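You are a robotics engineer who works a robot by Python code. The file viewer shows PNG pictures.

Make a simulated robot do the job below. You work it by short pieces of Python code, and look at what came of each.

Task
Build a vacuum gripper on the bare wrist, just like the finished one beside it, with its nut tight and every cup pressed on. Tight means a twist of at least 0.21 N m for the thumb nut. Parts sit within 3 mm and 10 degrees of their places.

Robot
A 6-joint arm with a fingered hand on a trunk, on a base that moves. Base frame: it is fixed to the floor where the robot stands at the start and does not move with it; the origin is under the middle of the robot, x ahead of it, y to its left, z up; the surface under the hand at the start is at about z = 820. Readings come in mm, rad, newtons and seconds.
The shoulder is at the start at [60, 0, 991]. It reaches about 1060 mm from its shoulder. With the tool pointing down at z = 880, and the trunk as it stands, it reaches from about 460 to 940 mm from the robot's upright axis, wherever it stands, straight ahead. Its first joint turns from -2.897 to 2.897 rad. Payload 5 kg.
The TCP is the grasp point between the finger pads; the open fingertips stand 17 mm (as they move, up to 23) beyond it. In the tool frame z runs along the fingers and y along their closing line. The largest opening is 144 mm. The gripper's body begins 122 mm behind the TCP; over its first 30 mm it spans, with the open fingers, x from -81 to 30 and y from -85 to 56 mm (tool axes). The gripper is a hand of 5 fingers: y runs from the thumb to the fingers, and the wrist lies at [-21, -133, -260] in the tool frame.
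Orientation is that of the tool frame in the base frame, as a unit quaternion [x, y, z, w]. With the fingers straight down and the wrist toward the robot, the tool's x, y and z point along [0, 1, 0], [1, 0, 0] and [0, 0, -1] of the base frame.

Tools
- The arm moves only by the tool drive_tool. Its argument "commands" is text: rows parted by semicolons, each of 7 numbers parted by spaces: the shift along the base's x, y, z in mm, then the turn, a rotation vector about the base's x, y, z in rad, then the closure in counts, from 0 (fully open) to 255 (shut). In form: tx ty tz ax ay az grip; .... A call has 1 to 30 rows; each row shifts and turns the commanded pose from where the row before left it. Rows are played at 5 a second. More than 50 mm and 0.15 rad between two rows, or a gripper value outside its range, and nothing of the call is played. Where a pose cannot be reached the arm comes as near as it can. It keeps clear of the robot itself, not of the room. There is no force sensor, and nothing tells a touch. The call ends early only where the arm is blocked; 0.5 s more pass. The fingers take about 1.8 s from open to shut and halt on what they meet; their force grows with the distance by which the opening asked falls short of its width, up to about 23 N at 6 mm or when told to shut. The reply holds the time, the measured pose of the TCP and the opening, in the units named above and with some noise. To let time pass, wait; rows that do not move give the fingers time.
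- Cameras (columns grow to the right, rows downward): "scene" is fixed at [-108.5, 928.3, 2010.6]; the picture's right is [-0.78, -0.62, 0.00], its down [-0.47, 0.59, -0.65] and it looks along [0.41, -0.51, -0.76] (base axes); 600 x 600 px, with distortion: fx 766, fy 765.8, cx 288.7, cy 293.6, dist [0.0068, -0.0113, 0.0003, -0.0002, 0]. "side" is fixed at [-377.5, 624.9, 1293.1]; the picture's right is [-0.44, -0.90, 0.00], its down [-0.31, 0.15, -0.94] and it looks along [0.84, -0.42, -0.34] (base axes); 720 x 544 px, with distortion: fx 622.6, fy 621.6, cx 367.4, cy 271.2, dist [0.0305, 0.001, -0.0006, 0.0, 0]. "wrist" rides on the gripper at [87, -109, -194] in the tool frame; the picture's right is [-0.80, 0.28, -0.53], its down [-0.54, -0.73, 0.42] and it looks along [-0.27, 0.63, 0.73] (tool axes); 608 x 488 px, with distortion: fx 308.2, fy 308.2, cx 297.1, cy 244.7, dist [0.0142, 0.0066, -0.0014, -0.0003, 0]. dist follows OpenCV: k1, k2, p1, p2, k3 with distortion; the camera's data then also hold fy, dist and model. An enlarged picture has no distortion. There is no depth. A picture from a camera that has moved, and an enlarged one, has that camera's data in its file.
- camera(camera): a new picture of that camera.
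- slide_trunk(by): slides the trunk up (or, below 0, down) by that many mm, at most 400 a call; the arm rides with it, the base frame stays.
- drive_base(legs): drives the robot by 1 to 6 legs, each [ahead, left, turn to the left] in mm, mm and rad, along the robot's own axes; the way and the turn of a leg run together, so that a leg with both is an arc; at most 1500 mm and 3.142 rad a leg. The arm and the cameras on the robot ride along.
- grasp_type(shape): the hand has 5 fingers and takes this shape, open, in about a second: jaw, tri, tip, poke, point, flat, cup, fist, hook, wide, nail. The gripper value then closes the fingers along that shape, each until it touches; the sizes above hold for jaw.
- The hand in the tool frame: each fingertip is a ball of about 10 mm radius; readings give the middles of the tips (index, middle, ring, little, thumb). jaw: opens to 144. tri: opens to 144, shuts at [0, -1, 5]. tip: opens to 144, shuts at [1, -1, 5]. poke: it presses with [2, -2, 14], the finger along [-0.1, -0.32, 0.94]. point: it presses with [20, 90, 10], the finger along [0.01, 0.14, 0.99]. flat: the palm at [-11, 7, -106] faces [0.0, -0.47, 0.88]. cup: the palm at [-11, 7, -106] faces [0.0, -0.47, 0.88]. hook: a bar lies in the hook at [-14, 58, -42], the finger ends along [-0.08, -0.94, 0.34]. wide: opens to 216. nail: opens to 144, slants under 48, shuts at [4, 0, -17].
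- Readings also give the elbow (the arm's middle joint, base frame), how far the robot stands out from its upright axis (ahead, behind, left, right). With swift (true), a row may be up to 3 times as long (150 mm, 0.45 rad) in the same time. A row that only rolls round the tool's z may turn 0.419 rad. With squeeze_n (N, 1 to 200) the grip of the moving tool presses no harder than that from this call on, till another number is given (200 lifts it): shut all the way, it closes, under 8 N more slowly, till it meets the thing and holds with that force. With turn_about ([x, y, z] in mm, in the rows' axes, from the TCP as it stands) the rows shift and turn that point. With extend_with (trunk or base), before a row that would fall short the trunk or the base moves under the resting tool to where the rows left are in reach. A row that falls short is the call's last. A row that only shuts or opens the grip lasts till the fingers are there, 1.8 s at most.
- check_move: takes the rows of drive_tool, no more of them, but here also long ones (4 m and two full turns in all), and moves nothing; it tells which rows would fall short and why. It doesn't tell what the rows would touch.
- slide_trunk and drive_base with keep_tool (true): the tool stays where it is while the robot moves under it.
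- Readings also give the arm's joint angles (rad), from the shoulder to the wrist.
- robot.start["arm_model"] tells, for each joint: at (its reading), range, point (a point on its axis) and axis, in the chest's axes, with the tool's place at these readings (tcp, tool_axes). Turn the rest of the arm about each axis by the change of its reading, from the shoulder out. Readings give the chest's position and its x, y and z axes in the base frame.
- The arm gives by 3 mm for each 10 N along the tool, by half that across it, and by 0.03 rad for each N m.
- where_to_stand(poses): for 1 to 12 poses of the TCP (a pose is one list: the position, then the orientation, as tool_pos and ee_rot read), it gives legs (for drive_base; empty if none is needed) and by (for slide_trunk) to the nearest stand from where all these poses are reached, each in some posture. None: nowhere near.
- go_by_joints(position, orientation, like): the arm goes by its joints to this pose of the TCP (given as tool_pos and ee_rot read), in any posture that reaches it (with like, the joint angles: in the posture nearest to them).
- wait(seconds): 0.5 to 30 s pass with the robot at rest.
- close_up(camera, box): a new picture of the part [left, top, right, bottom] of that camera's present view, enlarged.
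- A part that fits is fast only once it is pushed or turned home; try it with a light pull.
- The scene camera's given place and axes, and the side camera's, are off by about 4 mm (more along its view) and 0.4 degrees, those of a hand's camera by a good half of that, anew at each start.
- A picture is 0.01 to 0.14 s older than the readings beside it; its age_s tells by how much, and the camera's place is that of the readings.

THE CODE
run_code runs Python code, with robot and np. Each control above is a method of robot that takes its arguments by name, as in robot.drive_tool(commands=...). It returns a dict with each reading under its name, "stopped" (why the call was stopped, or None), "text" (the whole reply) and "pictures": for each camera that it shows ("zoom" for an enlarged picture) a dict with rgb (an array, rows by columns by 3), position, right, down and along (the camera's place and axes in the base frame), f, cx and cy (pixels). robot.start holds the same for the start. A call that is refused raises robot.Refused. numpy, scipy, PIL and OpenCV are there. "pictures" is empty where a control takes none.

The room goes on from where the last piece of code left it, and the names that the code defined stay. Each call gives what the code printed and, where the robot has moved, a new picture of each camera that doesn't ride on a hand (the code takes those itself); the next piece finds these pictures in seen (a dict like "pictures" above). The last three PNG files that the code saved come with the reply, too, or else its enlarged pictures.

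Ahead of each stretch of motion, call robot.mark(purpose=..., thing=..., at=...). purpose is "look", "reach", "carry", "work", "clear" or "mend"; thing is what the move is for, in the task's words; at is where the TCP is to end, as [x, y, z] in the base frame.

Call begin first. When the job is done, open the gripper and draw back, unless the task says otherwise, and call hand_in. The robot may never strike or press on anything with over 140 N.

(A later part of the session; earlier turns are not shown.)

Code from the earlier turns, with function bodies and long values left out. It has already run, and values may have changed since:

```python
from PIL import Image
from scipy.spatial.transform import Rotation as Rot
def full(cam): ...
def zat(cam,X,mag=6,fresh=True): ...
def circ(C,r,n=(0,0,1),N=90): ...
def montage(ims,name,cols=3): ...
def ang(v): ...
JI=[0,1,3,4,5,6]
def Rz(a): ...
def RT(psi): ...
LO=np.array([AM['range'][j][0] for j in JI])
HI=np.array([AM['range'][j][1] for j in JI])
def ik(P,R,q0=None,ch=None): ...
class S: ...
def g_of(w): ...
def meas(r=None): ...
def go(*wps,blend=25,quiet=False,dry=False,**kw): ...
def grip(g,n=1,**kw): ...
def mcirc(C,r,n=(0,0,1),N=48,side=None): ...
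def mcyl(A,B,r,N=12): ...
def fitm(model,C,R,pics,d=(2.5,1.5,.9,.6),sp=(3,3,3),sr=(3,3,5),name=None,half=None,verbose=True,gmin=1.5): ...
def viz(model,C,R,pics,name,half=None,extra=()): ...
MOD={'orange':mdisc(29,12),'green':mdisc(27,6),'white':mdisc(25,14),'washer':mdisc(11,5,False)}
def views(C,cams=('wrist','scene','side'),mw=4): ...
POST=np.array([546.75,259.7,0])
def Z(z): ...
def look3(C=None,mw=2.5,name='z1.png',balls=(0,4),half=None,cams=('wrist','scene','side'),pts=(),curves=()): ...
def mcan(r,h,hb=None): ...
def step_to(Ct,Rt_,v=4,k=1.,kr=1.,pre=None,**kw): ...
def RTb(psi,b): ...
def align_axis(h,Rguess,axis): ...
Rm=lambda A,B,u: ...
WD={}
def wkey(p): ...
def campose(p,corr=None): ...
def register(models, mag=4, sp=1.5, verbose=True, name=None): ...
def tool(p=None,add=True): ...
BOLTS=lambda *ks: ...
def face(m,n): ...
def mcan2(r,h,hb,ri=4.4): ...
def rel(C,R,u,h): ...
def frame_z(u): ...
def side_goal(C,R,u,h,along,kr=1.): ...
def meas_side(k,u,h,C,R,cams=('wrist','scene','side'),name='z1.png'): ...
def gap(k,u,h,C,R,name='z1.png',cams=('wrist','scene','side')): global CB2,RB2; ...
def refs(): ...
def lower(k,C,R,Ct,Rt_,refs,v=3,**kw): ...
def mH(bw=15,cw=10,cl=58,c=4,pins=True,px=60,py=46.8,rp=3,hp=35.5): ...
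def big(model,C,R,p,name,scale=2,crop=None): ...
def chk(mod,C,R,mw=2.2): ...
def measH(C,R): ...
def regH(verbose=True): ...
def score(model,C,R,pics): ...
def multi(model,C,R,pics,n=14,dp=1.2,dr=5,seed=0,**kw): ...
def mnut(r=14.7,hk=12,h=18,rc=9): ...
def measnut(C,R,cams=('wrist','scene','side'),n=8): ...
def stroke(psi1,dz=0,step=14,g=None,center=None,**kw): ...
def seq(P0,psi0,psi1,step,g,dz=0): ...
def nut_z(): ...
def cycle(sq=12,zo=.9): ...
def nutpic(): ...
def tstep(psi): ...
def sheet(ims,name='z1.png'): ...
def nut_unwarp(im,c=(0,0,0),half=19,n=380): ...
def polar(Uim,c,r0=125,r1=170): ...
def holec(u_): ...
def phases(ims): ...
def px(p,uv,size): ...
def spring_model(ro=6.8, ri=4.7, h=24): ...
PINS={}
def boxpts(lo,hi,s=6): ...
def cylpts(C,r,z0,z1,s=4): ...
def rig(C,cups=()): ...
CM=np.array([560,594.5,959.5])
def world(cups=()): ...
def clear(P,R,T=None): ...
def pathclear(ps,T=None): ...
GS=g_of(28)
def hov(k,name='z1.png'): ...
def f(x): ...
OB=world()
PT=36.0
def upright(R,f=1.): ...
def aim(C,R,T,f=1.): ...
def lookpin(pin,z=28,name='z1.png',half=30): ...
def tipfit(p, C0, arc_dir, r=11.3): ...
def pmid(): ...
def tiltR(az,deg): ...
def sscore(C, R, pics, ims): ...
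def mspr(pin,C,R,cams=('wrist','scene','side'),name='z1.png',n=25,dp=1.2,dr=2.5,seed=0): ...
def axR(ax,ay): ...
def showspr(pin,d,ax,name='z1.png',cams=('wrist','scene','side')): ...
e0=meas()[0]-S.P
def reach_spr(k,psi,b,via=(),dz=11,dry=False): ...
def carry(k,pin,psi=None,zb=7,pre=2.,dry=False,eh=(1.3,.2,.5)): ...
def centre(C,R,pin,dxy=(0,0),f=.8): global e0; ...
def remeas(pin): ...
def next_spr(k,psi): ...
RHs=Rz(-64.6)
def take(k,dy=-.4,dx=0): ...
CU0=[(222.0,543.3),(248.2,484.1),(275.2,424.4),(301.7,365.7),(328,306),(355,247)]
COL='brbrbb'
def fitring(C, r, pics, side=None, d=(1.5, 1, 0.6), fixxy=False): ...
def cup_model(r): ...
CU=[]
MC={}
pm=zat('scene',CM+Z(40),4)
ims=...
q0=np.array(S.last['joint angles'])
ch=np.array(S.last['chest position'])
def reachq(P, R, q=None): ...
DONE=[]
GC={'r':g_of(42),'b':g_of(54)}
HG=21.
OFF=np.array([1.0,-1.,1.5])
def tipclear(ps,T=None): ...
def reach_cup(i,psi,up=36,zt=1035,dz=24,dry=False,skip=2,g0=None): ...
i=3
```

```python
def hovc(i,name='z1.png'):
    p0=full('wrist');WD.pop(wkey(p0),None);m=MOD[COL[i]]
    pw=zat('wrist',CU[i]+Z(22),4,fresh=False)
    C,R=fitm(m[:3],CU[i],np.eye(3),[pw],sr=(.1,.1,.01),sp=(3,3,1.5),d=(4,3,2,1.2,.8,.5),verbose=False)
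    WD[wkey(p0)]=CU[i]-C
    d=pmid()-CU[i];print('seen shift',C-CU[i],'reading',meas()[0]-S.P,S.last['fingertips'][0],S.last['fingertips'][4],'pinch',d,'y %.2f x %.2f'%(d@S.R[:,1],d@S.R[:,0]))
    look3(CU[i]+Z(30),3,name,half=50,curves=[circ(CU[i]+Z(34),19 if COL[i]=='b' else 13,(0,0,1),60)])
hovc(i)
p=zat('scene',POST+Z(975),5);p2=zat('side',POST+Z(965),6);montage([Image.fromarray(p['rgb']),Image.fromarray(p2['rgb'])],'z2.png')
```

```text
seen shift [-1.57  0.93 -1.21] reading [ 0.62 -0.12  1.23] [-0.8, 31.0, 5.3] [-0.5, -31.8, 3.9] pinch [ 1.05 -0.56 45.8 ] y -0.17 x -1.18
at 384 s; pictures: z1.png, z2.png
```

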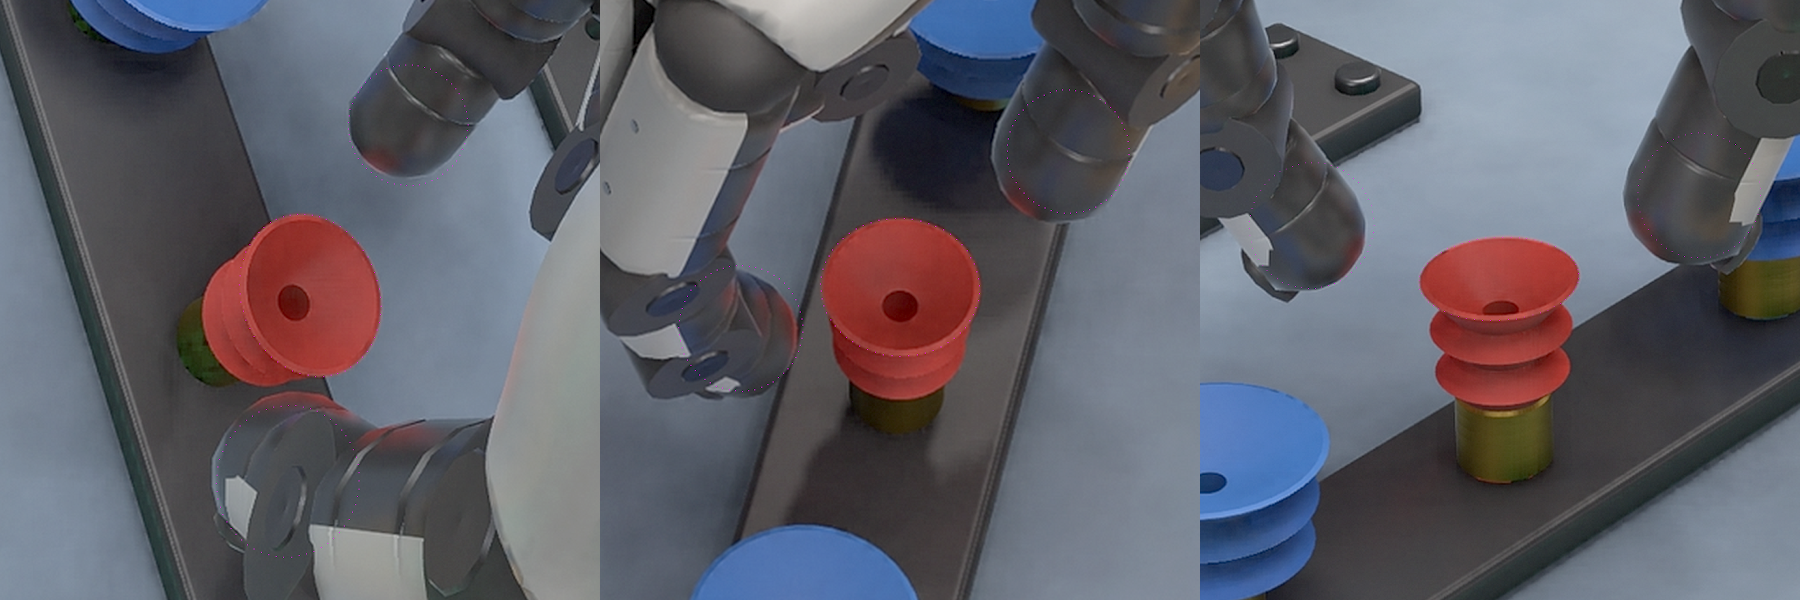

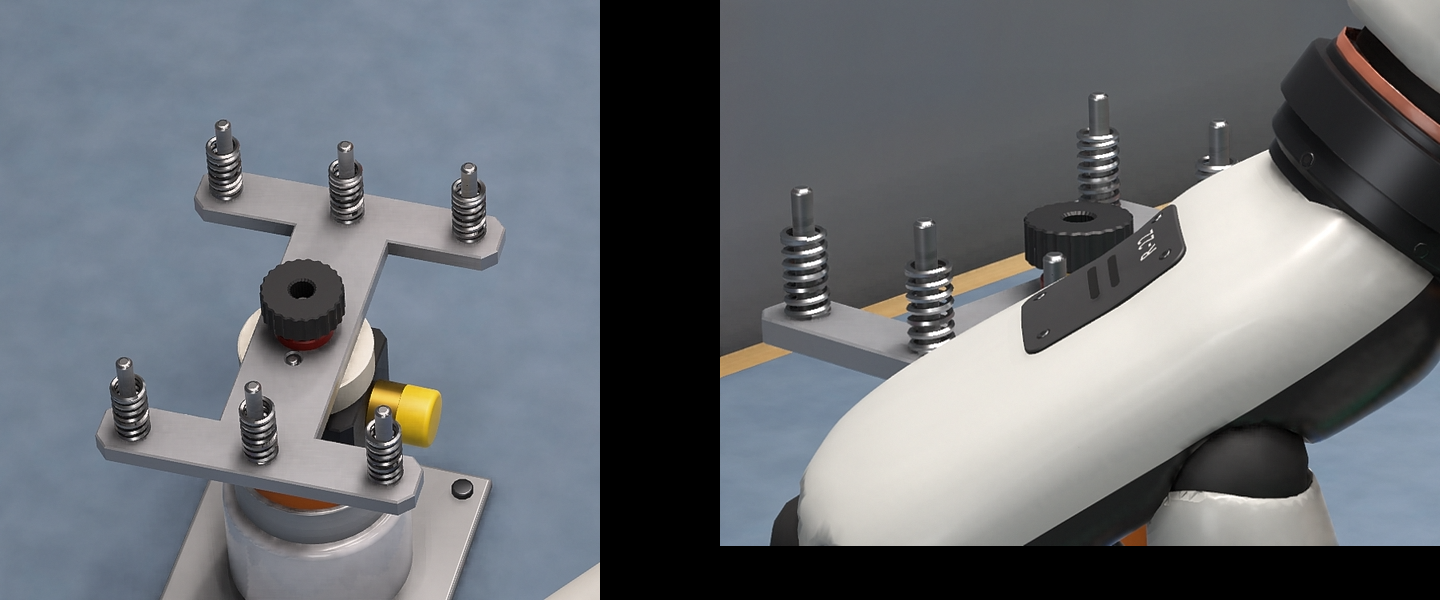

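```python
GH={'r':g_of(13),'b':g_of(23)}
def fitcup(c,C,R,cams=('scene','side'),name='z1.png',pin=None,d=(3,2,1.2,.8,.5),n=6):
    pics=views(C+Z(18),cams,4);m=MOD[c]
    C,R=multi(m,C,R,pics,n=n,dp=1.2,dr=2.5,d=d,sp=(3,3,3),sr=(5,5,.01))
    allp=views(C+Z(14),('wrist',),3.5)+pics if 'wrist' not in cams else pics
    ims=viz(m,C,R,allp,None,36,extra=[] if pin is None else [(MOD['pin'],PINS[pin],RHs)]);montage([j.resize((600,600)) for j in ims],name)
    return C,R
def takec(i,dy=-.3,dx=0,sq=10):
    d=CU[i]+Z(HG)+dy*S.R[:,1]+dx*S.R[:,0]-pmid();print(d)
    go((S.P+d,None,None,12),quiet=True)
    grip(GH[COL[i]],3,squeeze_n=sq);print(S.last['fingertips'][0],S.last['fingertips'][4])
takec(i)
```

```text
[ -1.15   0.28 -24.8 ]
t 387.7 pos [301.2 367.8 854. ] err [1.37 0.8  2.13] roterr(deg) [-0.13 -0.09  0.08] w 22.6 stopped None
[0.9, 19.0, 5.7] [0.8, -20.0, 3.9]
at 388 s; pictures: scene, side
```

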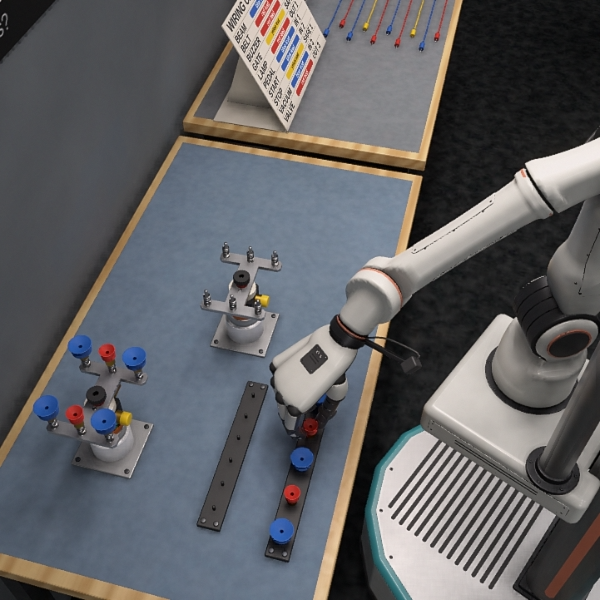

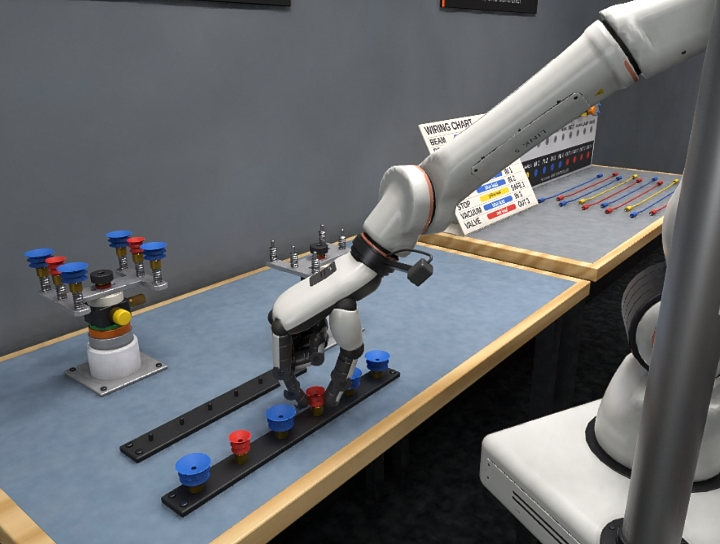

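```python
C,R=fitcup(COL[i],CU[i],np.eye(3));print(C-CU[i])
```

```text
1271 [301.26 365.67 828.76] [ 0.91  3.01 57.21]
  1271 [301.25 365.68 828.75] [ 0.93  2.98 57.21]
  1271 [301.26 365.69 828.75] [ 0.91  2.95 57.22]
[-0.44 -0.15  1.09]
at 388 s; pictures: z1.png
```

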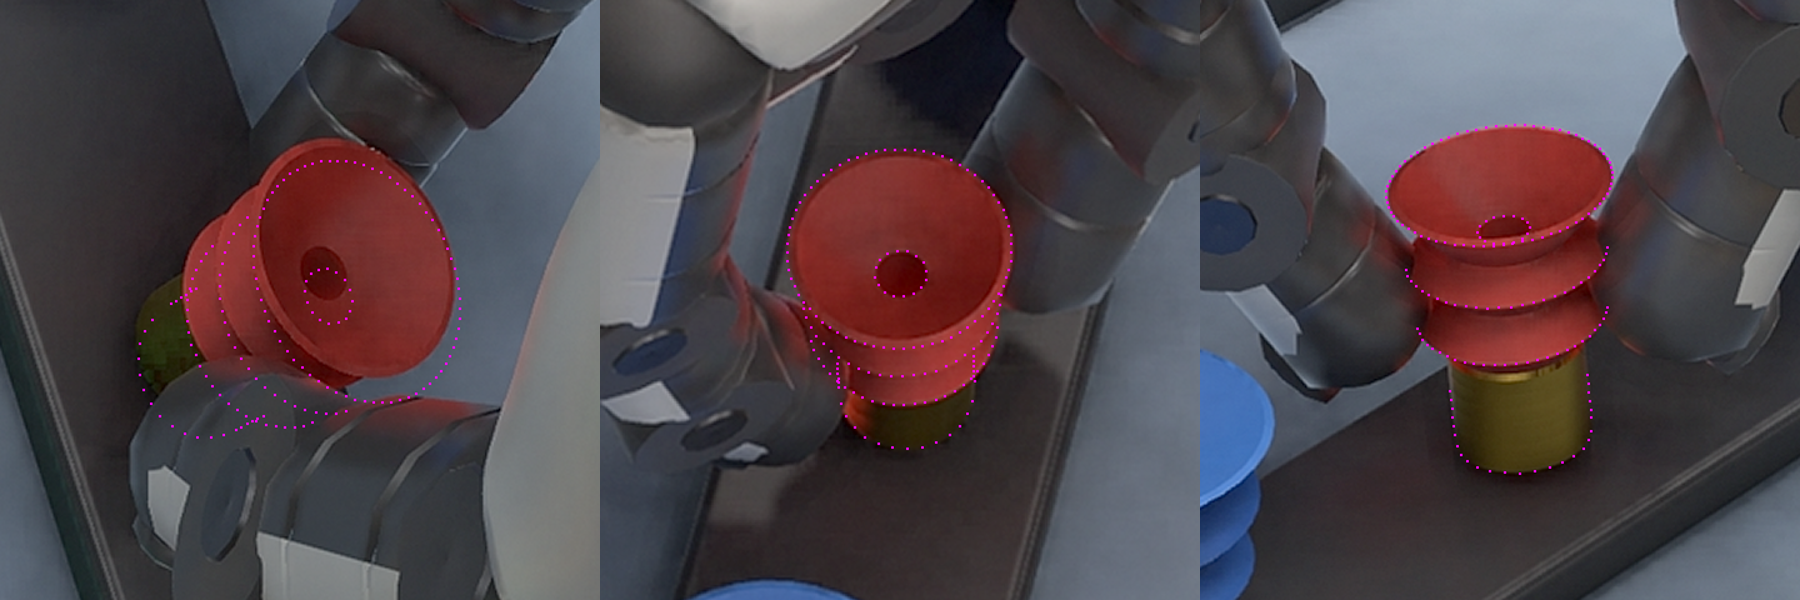

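```python
def carryc(i,C0,R0_,pin,psi=None,zb=7,dry=False,eh=(1.5,.8,1.),zc=1046):
    e=meas()[0]-S.P;psi0=ang(S.R[:,1]);psi=psi0 if psi is None else psi
    D=Rz(psi-psi0)@upright(R0_)@R0_.T
    P1=PINS[pin]+Z(PT+zb)+D@(S.P+e-C0)-np.array(eh);R1=D@S.R
    top=np.array([*(S.P[:2]+.22*(P1-S.P)[:2]),zc+4.]);ov=P1.copy();ov[2]=max(zc,P1[2]+20)
    wps=[(S.P+Z(32),None,None,12),(top,None,None,48),(ov,R1,None,48),(P1,None,None,14)]
    ps=go(*wps,dry=True,blend=40);c1=pathclear(ps)
    lo=min(OB.query(p+r@np.array([0,0,z]))[0]-rr for p,r,g in ps[:-3] for z,rr in((22.,8),(5,19)));print('clear',c1,'cup clear',round(lo,1))
    if not dry and c1>12 and lo>10:
        robot.mark(purpose='carry',thing='red cup' if COL[i]=='r' else 'blue cup',at=[float(v) for v in P1-Z(zb+11)]);go(*wps,blend=40)
        return PINS[pin]+Z(PT+zb)+(meas()[0]-S.P-np.array(eh))
pin=(1,0);Cg=carryc(i,C,R,pin);print(S.last['fingertips'][0],S.last['fingertips'][4])
```

```text
{'n': 14, 'err': 0.0, 'jump': np.float64(0.15), 'margin': np.float64(0.13), 'q': array([-0.12,  0.11,  0.  ,  1.7 ,  0.35,  1.28, -1.72])}
clear 68.7 cup clear 34.0
t 391.5 pos [ 573.4  205.7 1027.4] err [3.01 0.21 0.63] roterr(deg) [-0.1   0.28  0.08] w 22.6 stopped None
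[0.9, 19.0, 5.7] [0.8, -20.0, 3.9]
at 392 s; pictures: scene, side
```

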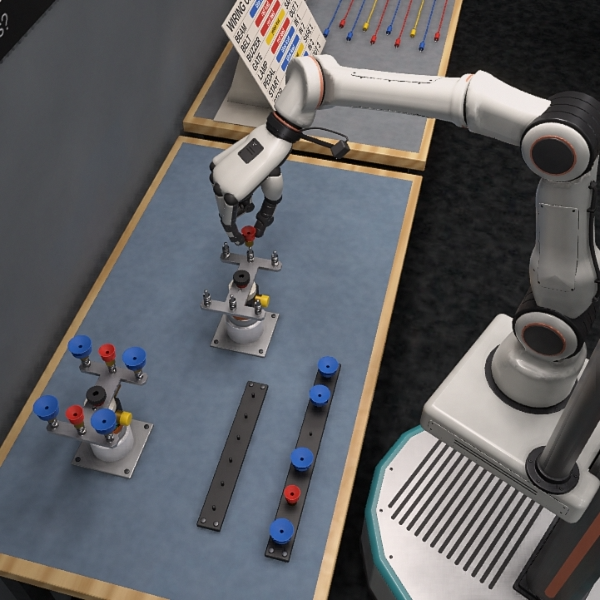

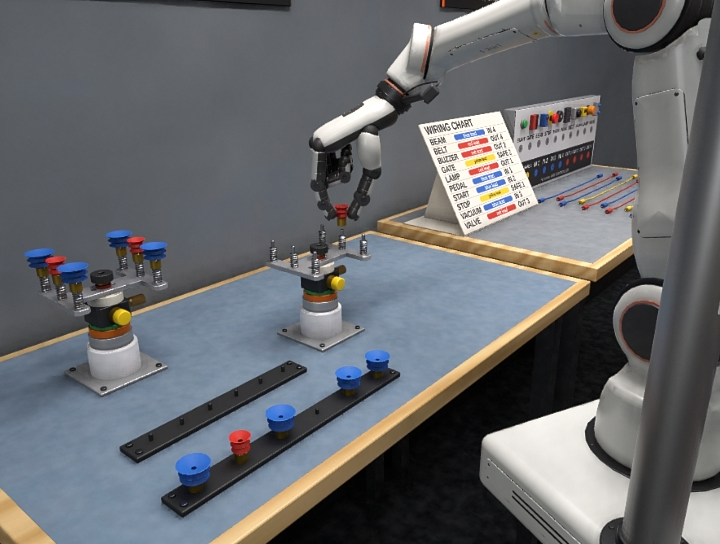

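```python
def mcup(c,pin,Cg,R=np.eye(3),**kw):
    C,R=fitcup(c,Cg,R,pin=pin,**kw);print('bottom - pin top',C-PINS[pin]-Z(PT),'axis',R[:2,2]*57.3,'hand err',meas()[0]-S.P);return C,R
C,R=mcup(COL[i],pin,Cg)
```

```text
1475 [ 574.06  205.26 1002.41] [ 0.01  0.05 57.3 ]
  1475 [ 574.06  205.26 1002.41] [ 0.01  0.06 57.3 ]
  1475 [ 574.07  205.25 1002.41] [-0.01  0.07 57.3 ]
bottom - pin top [ 1.71 -0.22  6.95] axis [0.01 0.05] hand err [3.01 0.21 0.63]
at 392 s; pictures: z1.png
```

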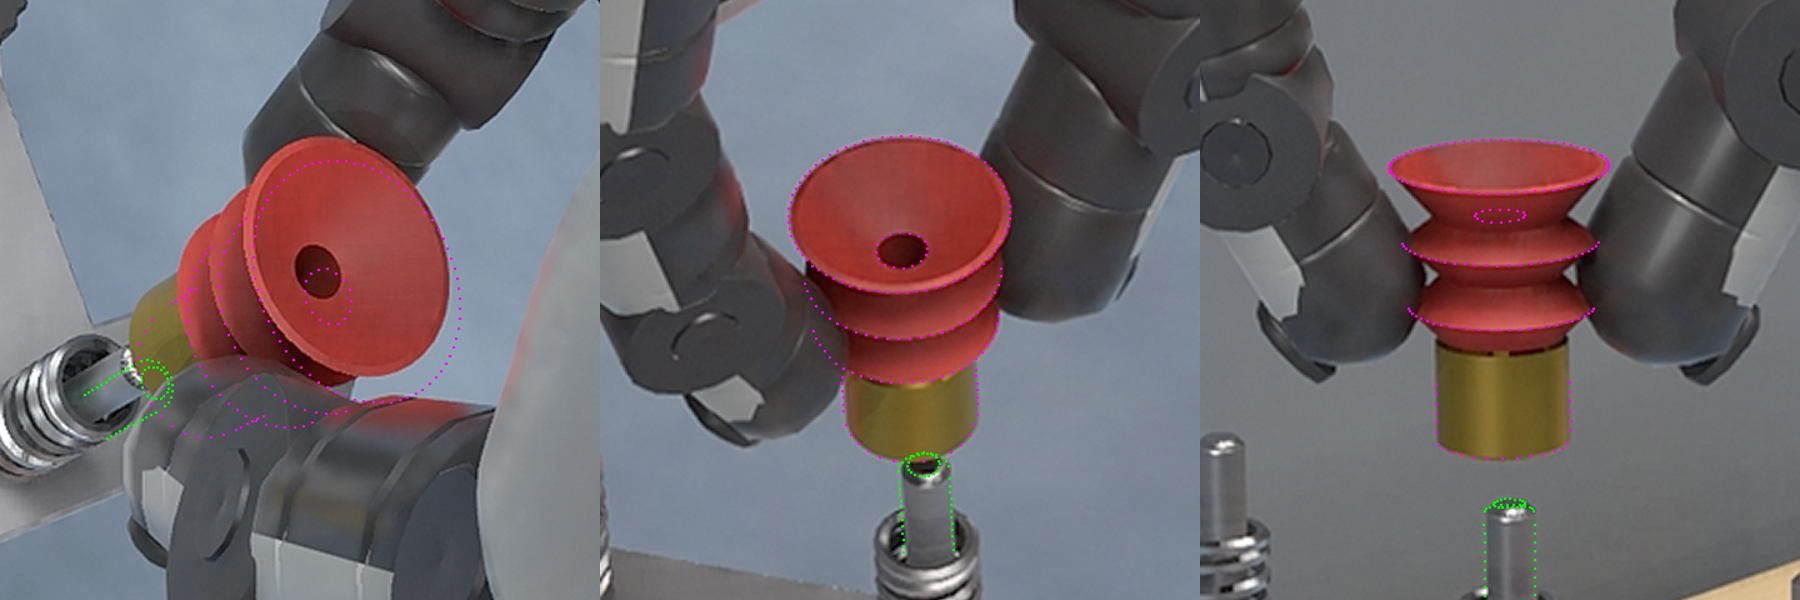

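```python
def centrec(C,R,pin,dxy=(0,0),z=1.5):
    global e0
    P1,R1=aim(C,R,PINS[pin]+Z(PT+z)+np.array([*dxy,0]),1 if np.hypot(*R[:2,2])*57.3>1.2 else 0);print(P1-S.P);e0=meas()[0]-S.P
    go((P1,R1,None,5))
centrec(C,R,pin,(-.1,-.1))
```

```text
[-1.81  0.12 -5.45]
t 392.4 pos [ 571.5  206.1 1023.2] err [2.91 0.49 1.87] roterr(deg) [-0.1   0.28  0.08] w 21.6 stopped None
at 392 s; pictures: scene, side
```

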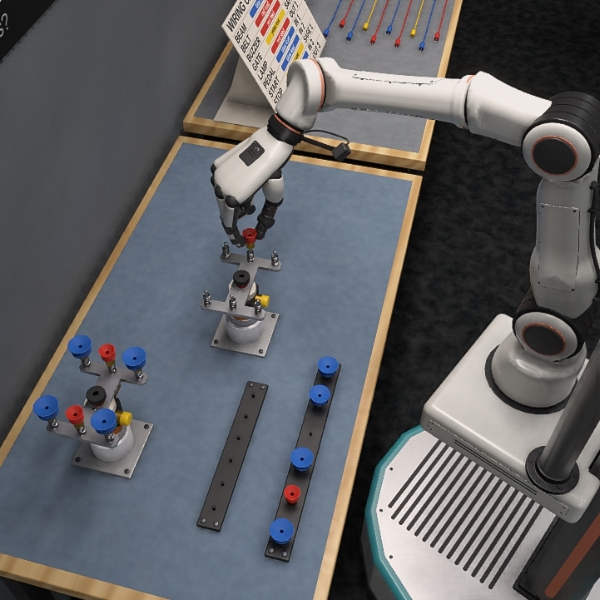

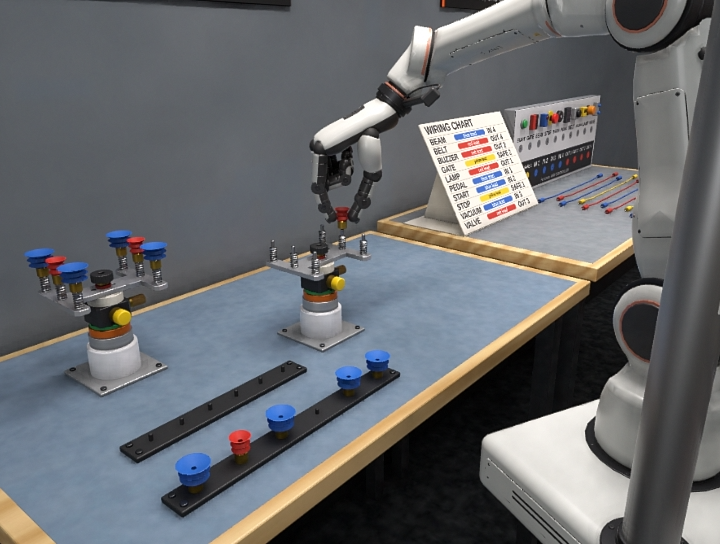

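```python
C,R=mcup(COL[i],pin,PINS[pin]+Z(PT+1.5))
```

```text
1464 [572.06 204.98 998.  ] [-0.01  0.   57.3 ]
  1464 [572.07 204.98 998.01] [-0.02  0.01 57.3 ]
  1464 [572.06 204.99 998.  ] [-0.02 -0.01 57.3 ]
bottom - pin top [-0.29 -0.5   2.54] axis [-0.01  0.  ] hand err [2.91 0.49 1.87]
at 392 s; pictures: z1.png
```

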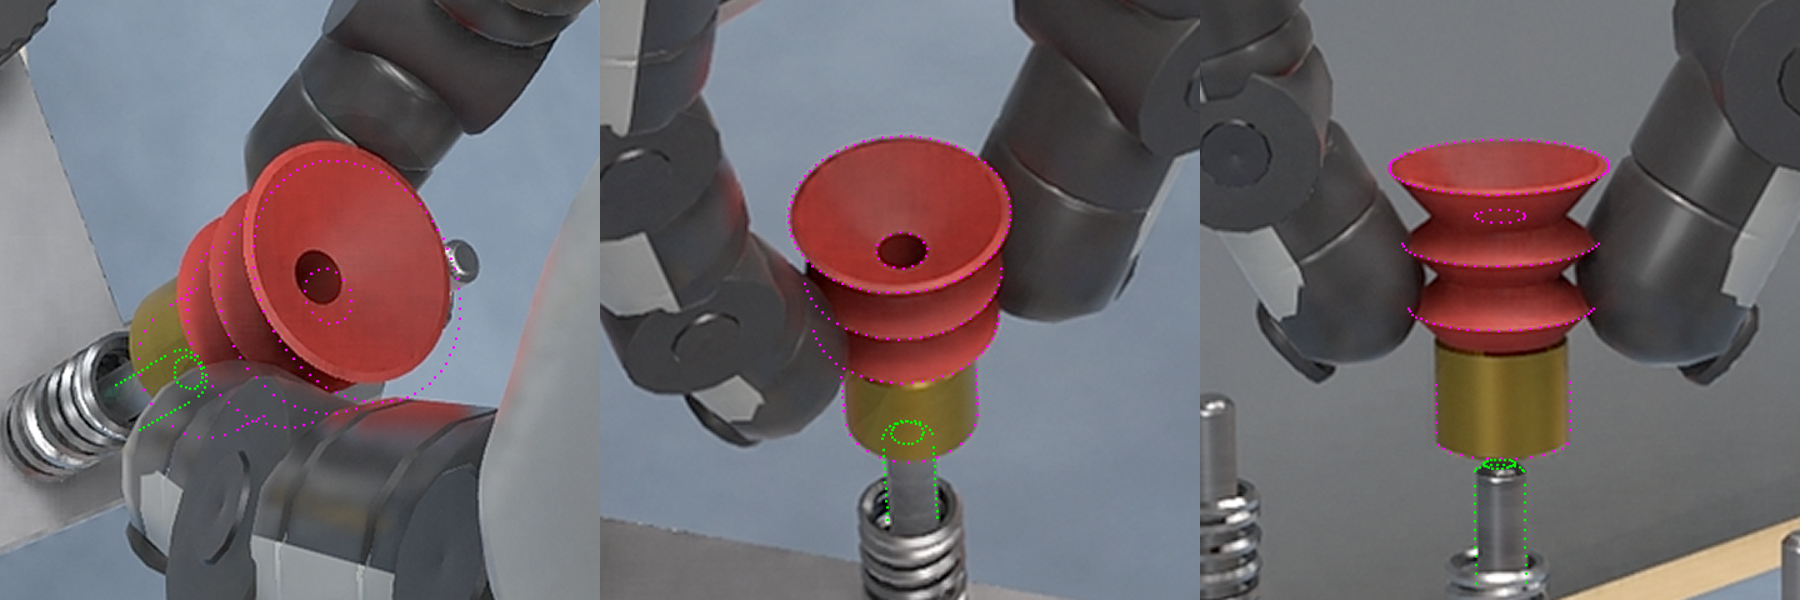

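```python
ZH=984.6
robot.mark(purpose='work',thing='red cup',at=[float(v) for v in S.P-Z(13.5)])
go((S.P+np.array([.3,.4,ZH-C[2]]),None,None,4));print(S.last['fingertips'][0],S.last['fingertips'][4])
```

```text
t 393.6 pos [ 571.2  207.1 1010.4] err [2.31 1.09 2.48] roterr(deg) [-0.36  0.1   0.08] w 20.9 stopped None
[1.6, 16.8, 4.9] [2.2, -18.4, 2.7]
at 394 s; pictures: scene, side
```

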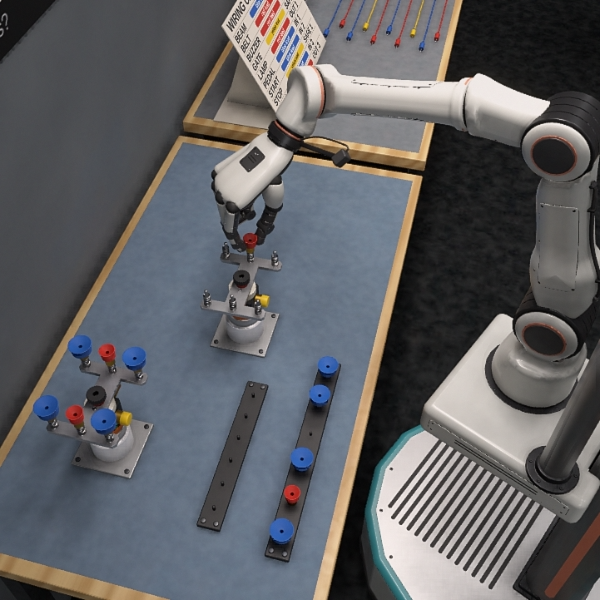

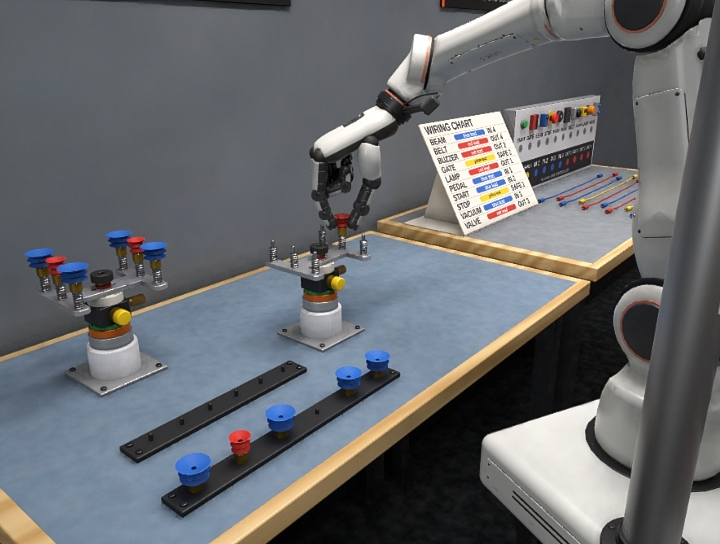

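```python
C,R=mcup(COL[i],pin,PINS[pin]+Z(PT-9));print('above home',C[2]-ZH)
```

```text
1414 [573.02 205.1  986.56] [-4.63  1.67 57.09]
  1414 [573.01 205.11 986.55] [-4.59  1.66 57.09]
  1414 [573.01 205.1  986.56] [-4.62  1.67 57.09]
bottom - pin top [ 0.67 -0.39 -8.9 ] axis [-4.63  1.67] hand err [2.31 1.09 2.48]
above home 1.9578621420987474
at 394 s; pictures: z1.png
```

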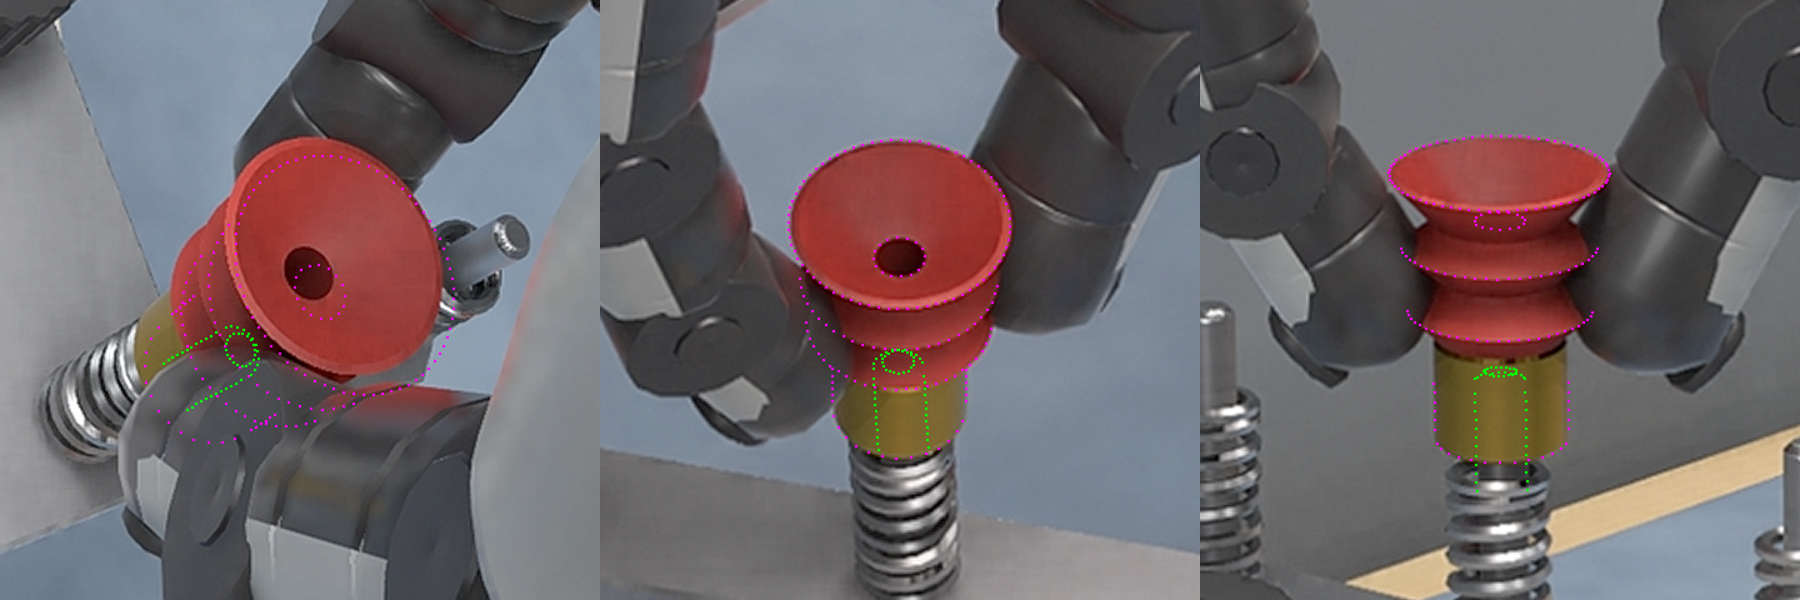

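```python
go((S.P+np.array([1.3,-.4,-4.5]),None,None,2.5));print(S.last['fingertips'][0],S.last['fingertips'][4])
```

```text
t 394.3 pos [ 570.5  205.3 1007.9] err [ 0.31 -0.31  4.48] roterr(deg) [-0.14  0.06  0.08] w 20.8 stopped None
[1.6, 16.8, 4.9] [2.2, -18.4, 2.7]
at 394 s; pictures: scene, side
```

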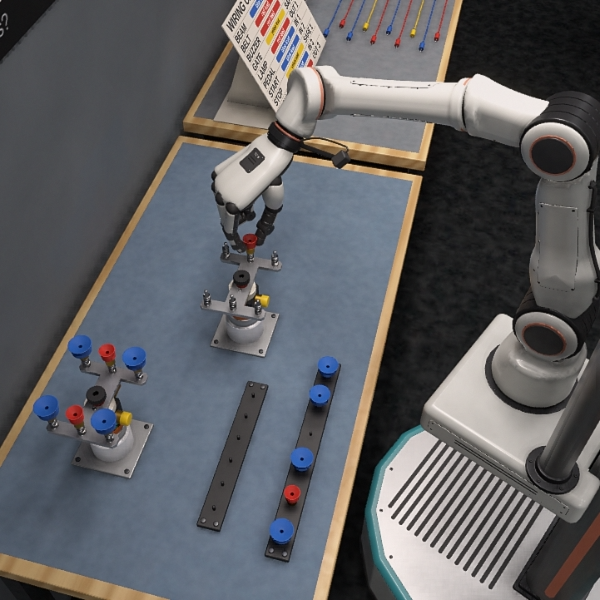

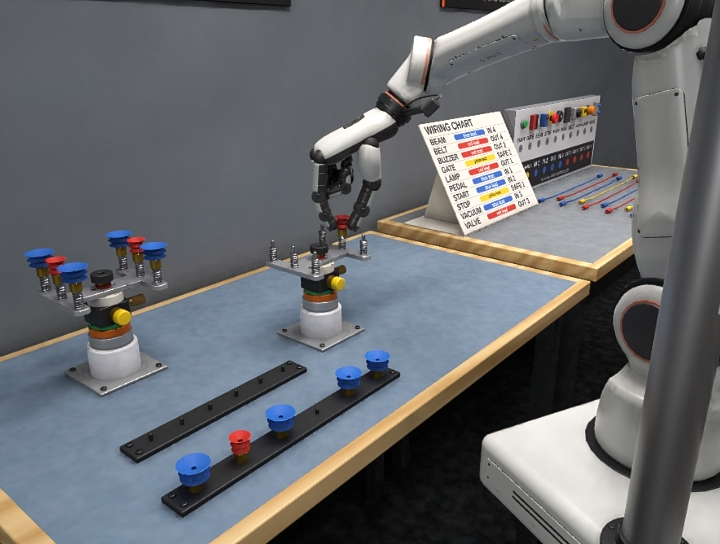

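```python
C,R=mcup(COL[i],pin,PINS[pin]+Z(PT-10.5));print('above home',C[2]-ZH)
```

```text
1423 [572.45 205.17 983.9 ] [-0.82  0.15 57.29]
  1423 [572.46 205.16 983.9 ] [-0.83  0.17 57.29]
  1423 [572.46 205.16 983.9 ] [-0.83  0.17 57.29]
bottom - pin top [  0.1   -0.32 -11.56] axis [-0.82  0.15] hand err [ 0.31 -0.31  4.48]
above home -0.7008286129931776
at 394 s; pictures: z1.png
```

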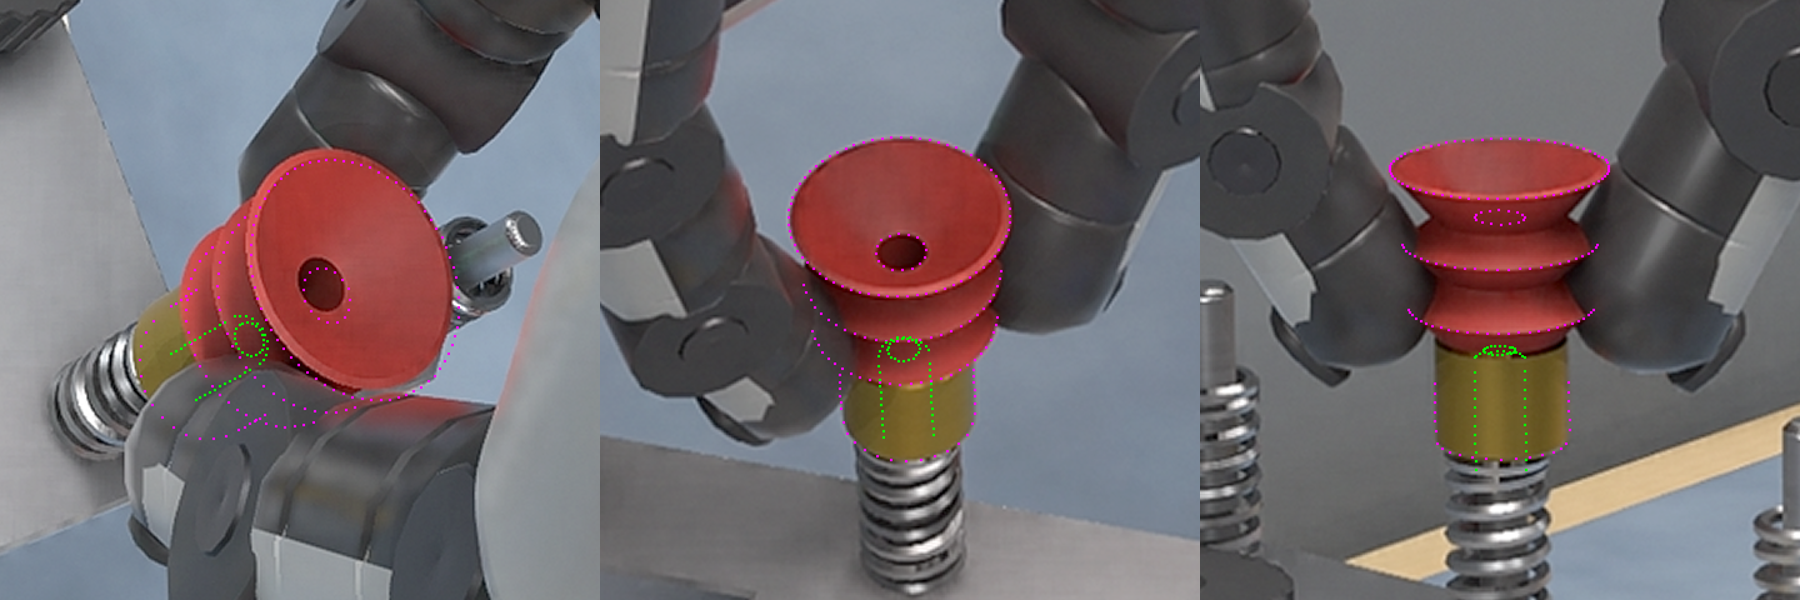

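```python
go((S.P+np.array([0,0,-2.5]),None,None,2.5));print(S.last['fingertips'][0],S.last['fingertips'][4])
```

```text
t 394.7 pos [ 571.1  204.9 1006.2] err [ 0.91 -0.71  5.28] roterr(deg) [-0.14  0.06  0.08] w 20.9 stopped None
[1.6, 16.8, 4.9] [-0.4, -17.8, 3.0]
at 395 s; pictures: scene, side
```

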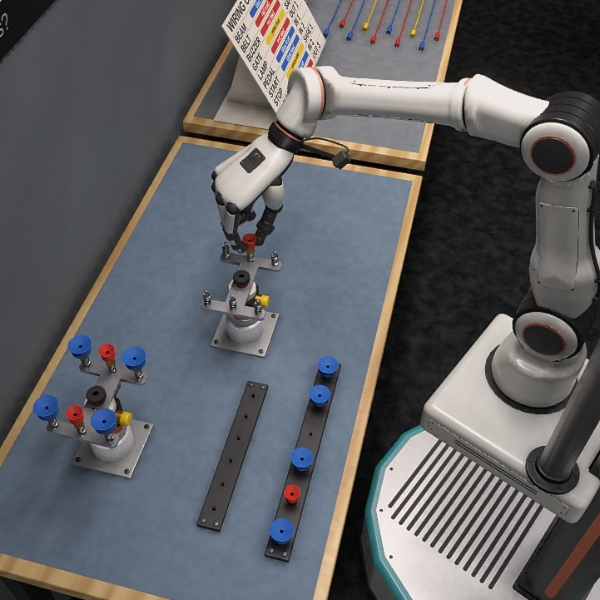

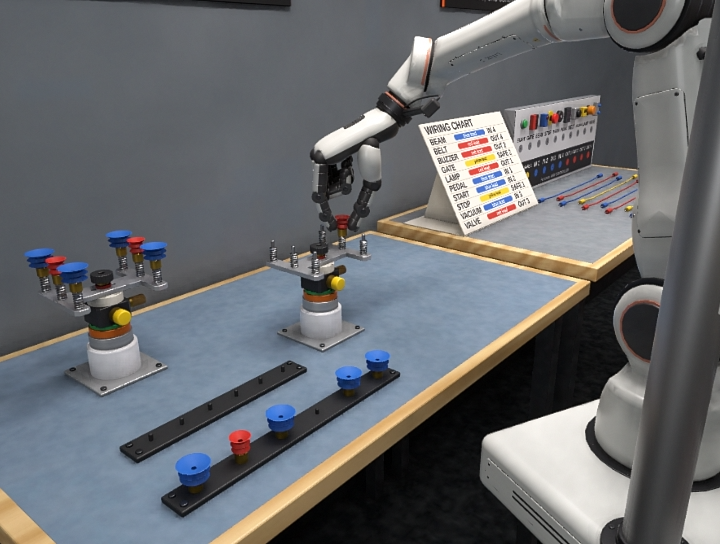

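```python
C,R=mcup(COL[i],pin,PINS[pin]+Z(PT-11.5));print('above home',C[2]-ZH)
```

```text
1425 [572.32 205.25 984.  ] [-0.03 -0.1  57.3 ]
  1425 [572.3  205.24 984.  ] [-0.01 -0.07 57.3 ]
  1425 [572.3  205.25 984.  ] [-0.01 -0.08 57.3 ]
bottom - pin top [ -0.04  -0.23 -11.46] axis [-0.03 -0.1 ] hand err [ 0.91 -0.71  5.28]
above home -0.6028008825768438
at 395 s; pictures: z1.png
```

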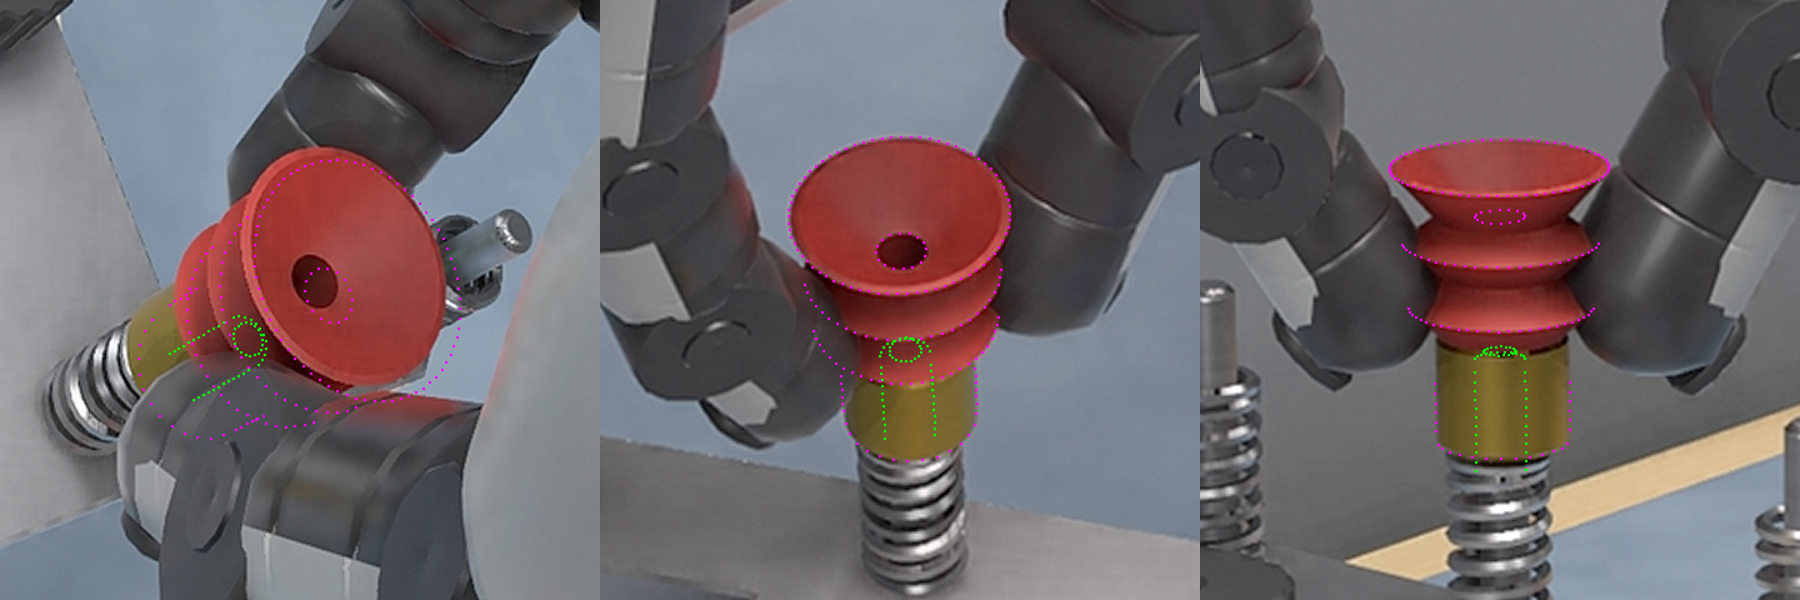

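```python
go((S.P+np.array([0,0,6.8]),None,None,3.5));print(S.last['fingertips'][0],S.last['fingertips'][4])
```

```text
t 395.4 pos [ 571.1  205.  1006.7] err [ 0.91 -0.61 -1.02] roterr(deg) [-0.23  0.19  0.08] w 20.9 stopped None
[1.2, 18.1, 4.9] [-0.4, -17.8, 3.0]
at 395 s; pictures: scene, side
```

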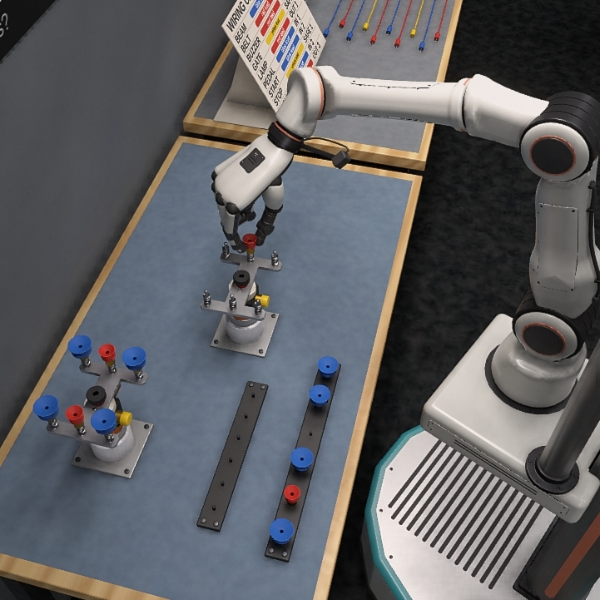

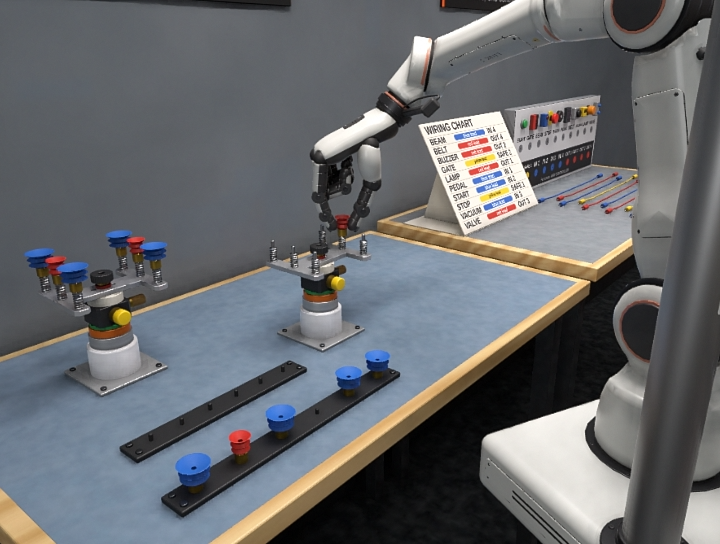

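```python
C,R=mcup(COL[i],pin,PINS[pin]+Z(PT-11));print('above home',C[2]-ZH)
```

```text
1425 [572.32 205.27 984.01] [-0.03 -0.09 57.3 ]
  1425 [572.31 205.27 984.01] [-0.02 -0.08 57.3 ]
  1425 [572.3  205.27 984.01] [-0.  -0.1 57.3]
bottom - pin top [ -0.03  -0.22 -11.45] axis [-0.03 -0.09] hand err [ 0.91 -0.61 -1.02]
above home -0.587248802623094
at 395 s; pictures: z1.png
```

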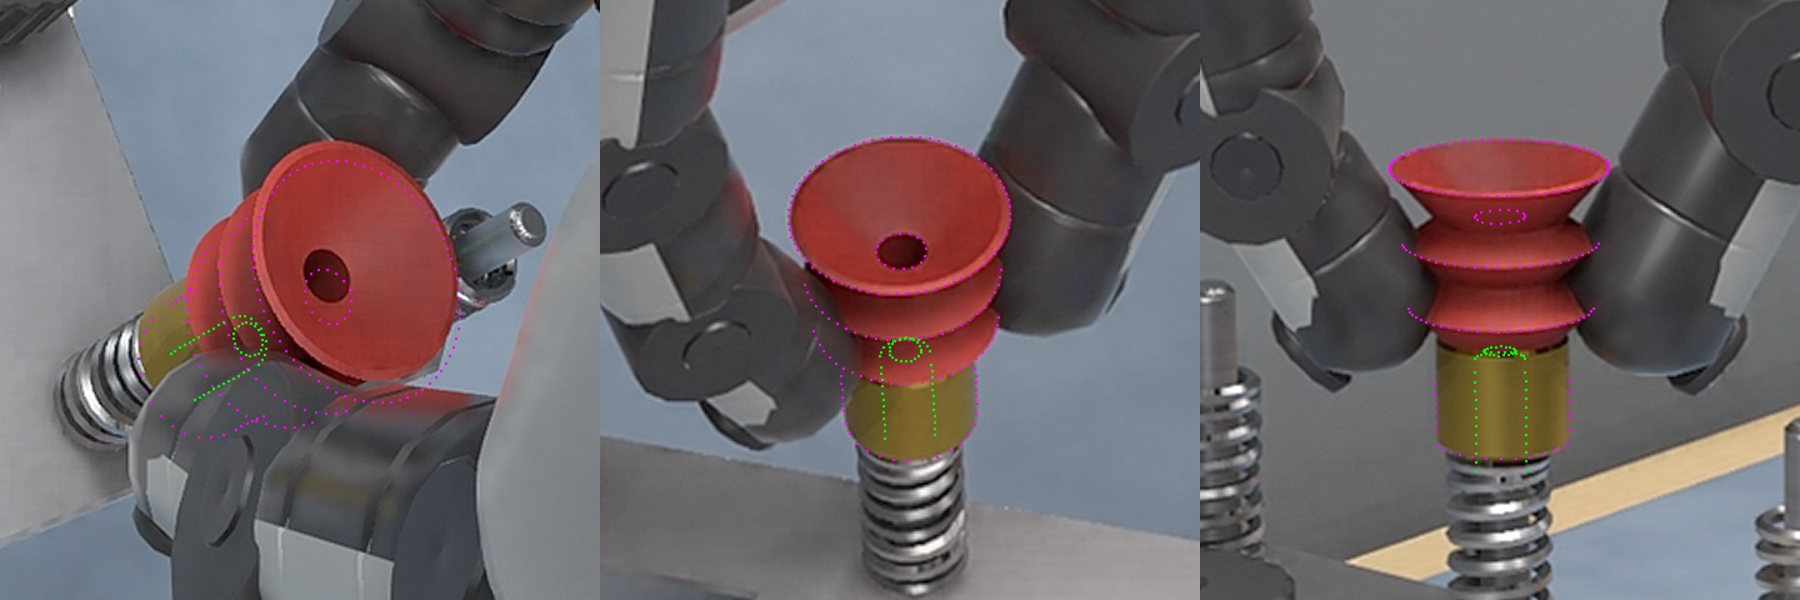

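```python
ZH=984.0
def leave(c,pin,w):
    global OB
    robot.mark(purpose='clear',thing='red cup' if c=='r' else 'blue cup',at=[float(v) for v in S.P+Z(40)])
    grip(g_of(w),1,quiet=True);print(S.last['fingertips'][0],S.last['fingertips'][4])
    DONE.append(pin);OB=world(DONE)
leave('r',pin,40)
i=4;ps=reach_cup(i,72,up=44,zt=1050,skip=3,dry=True)
for p,r,g in ps: print(p,round(g),round(clear(p,r)),tipclear([(p,r,g)]))
```

```text
[-0.3, 29.6, 5.4] [0.1, -30.4, 5.3]
{'n': 13, 'err': 0.0, 'jump': np.float64(0.13), 'margin': np.float64(0.11), 'q': array([-0.61, -0.27,  0.  ,  2.45,  0.6 ,  0.64, -1.39])}
clear 42.7 37.0
[ 570.19  205.61 1016.97] 184 33 5.7
[ 570.03  205.68 1035.46] 184 52 7.0
[ 553.11  212.79 1051.11] 182 67 20.2
[ 512.21  229.98 1049.71] 177 66 42.0
[ 471.31  247.17 1048.3 ] 172 66 37.0
[ 430.41  264.37 1046.88] 166 86 43.9
[ 390.33  281.21 1039.94] 161 84 71.7
[ 361.69  293.25 1009.39] 159 58 93.6
[344.78 300.36 968.97] 159 43 102.7
[329.99 306.58 927.68] 159 48 122.0
[327.76 307.52 907.27] 159 50 130.3
[327.74 307.53 886.93] 159 50 138.7
[327.74 307.53 876.76] 159 50 143.8
at 397 s; pictures: scene, side
```

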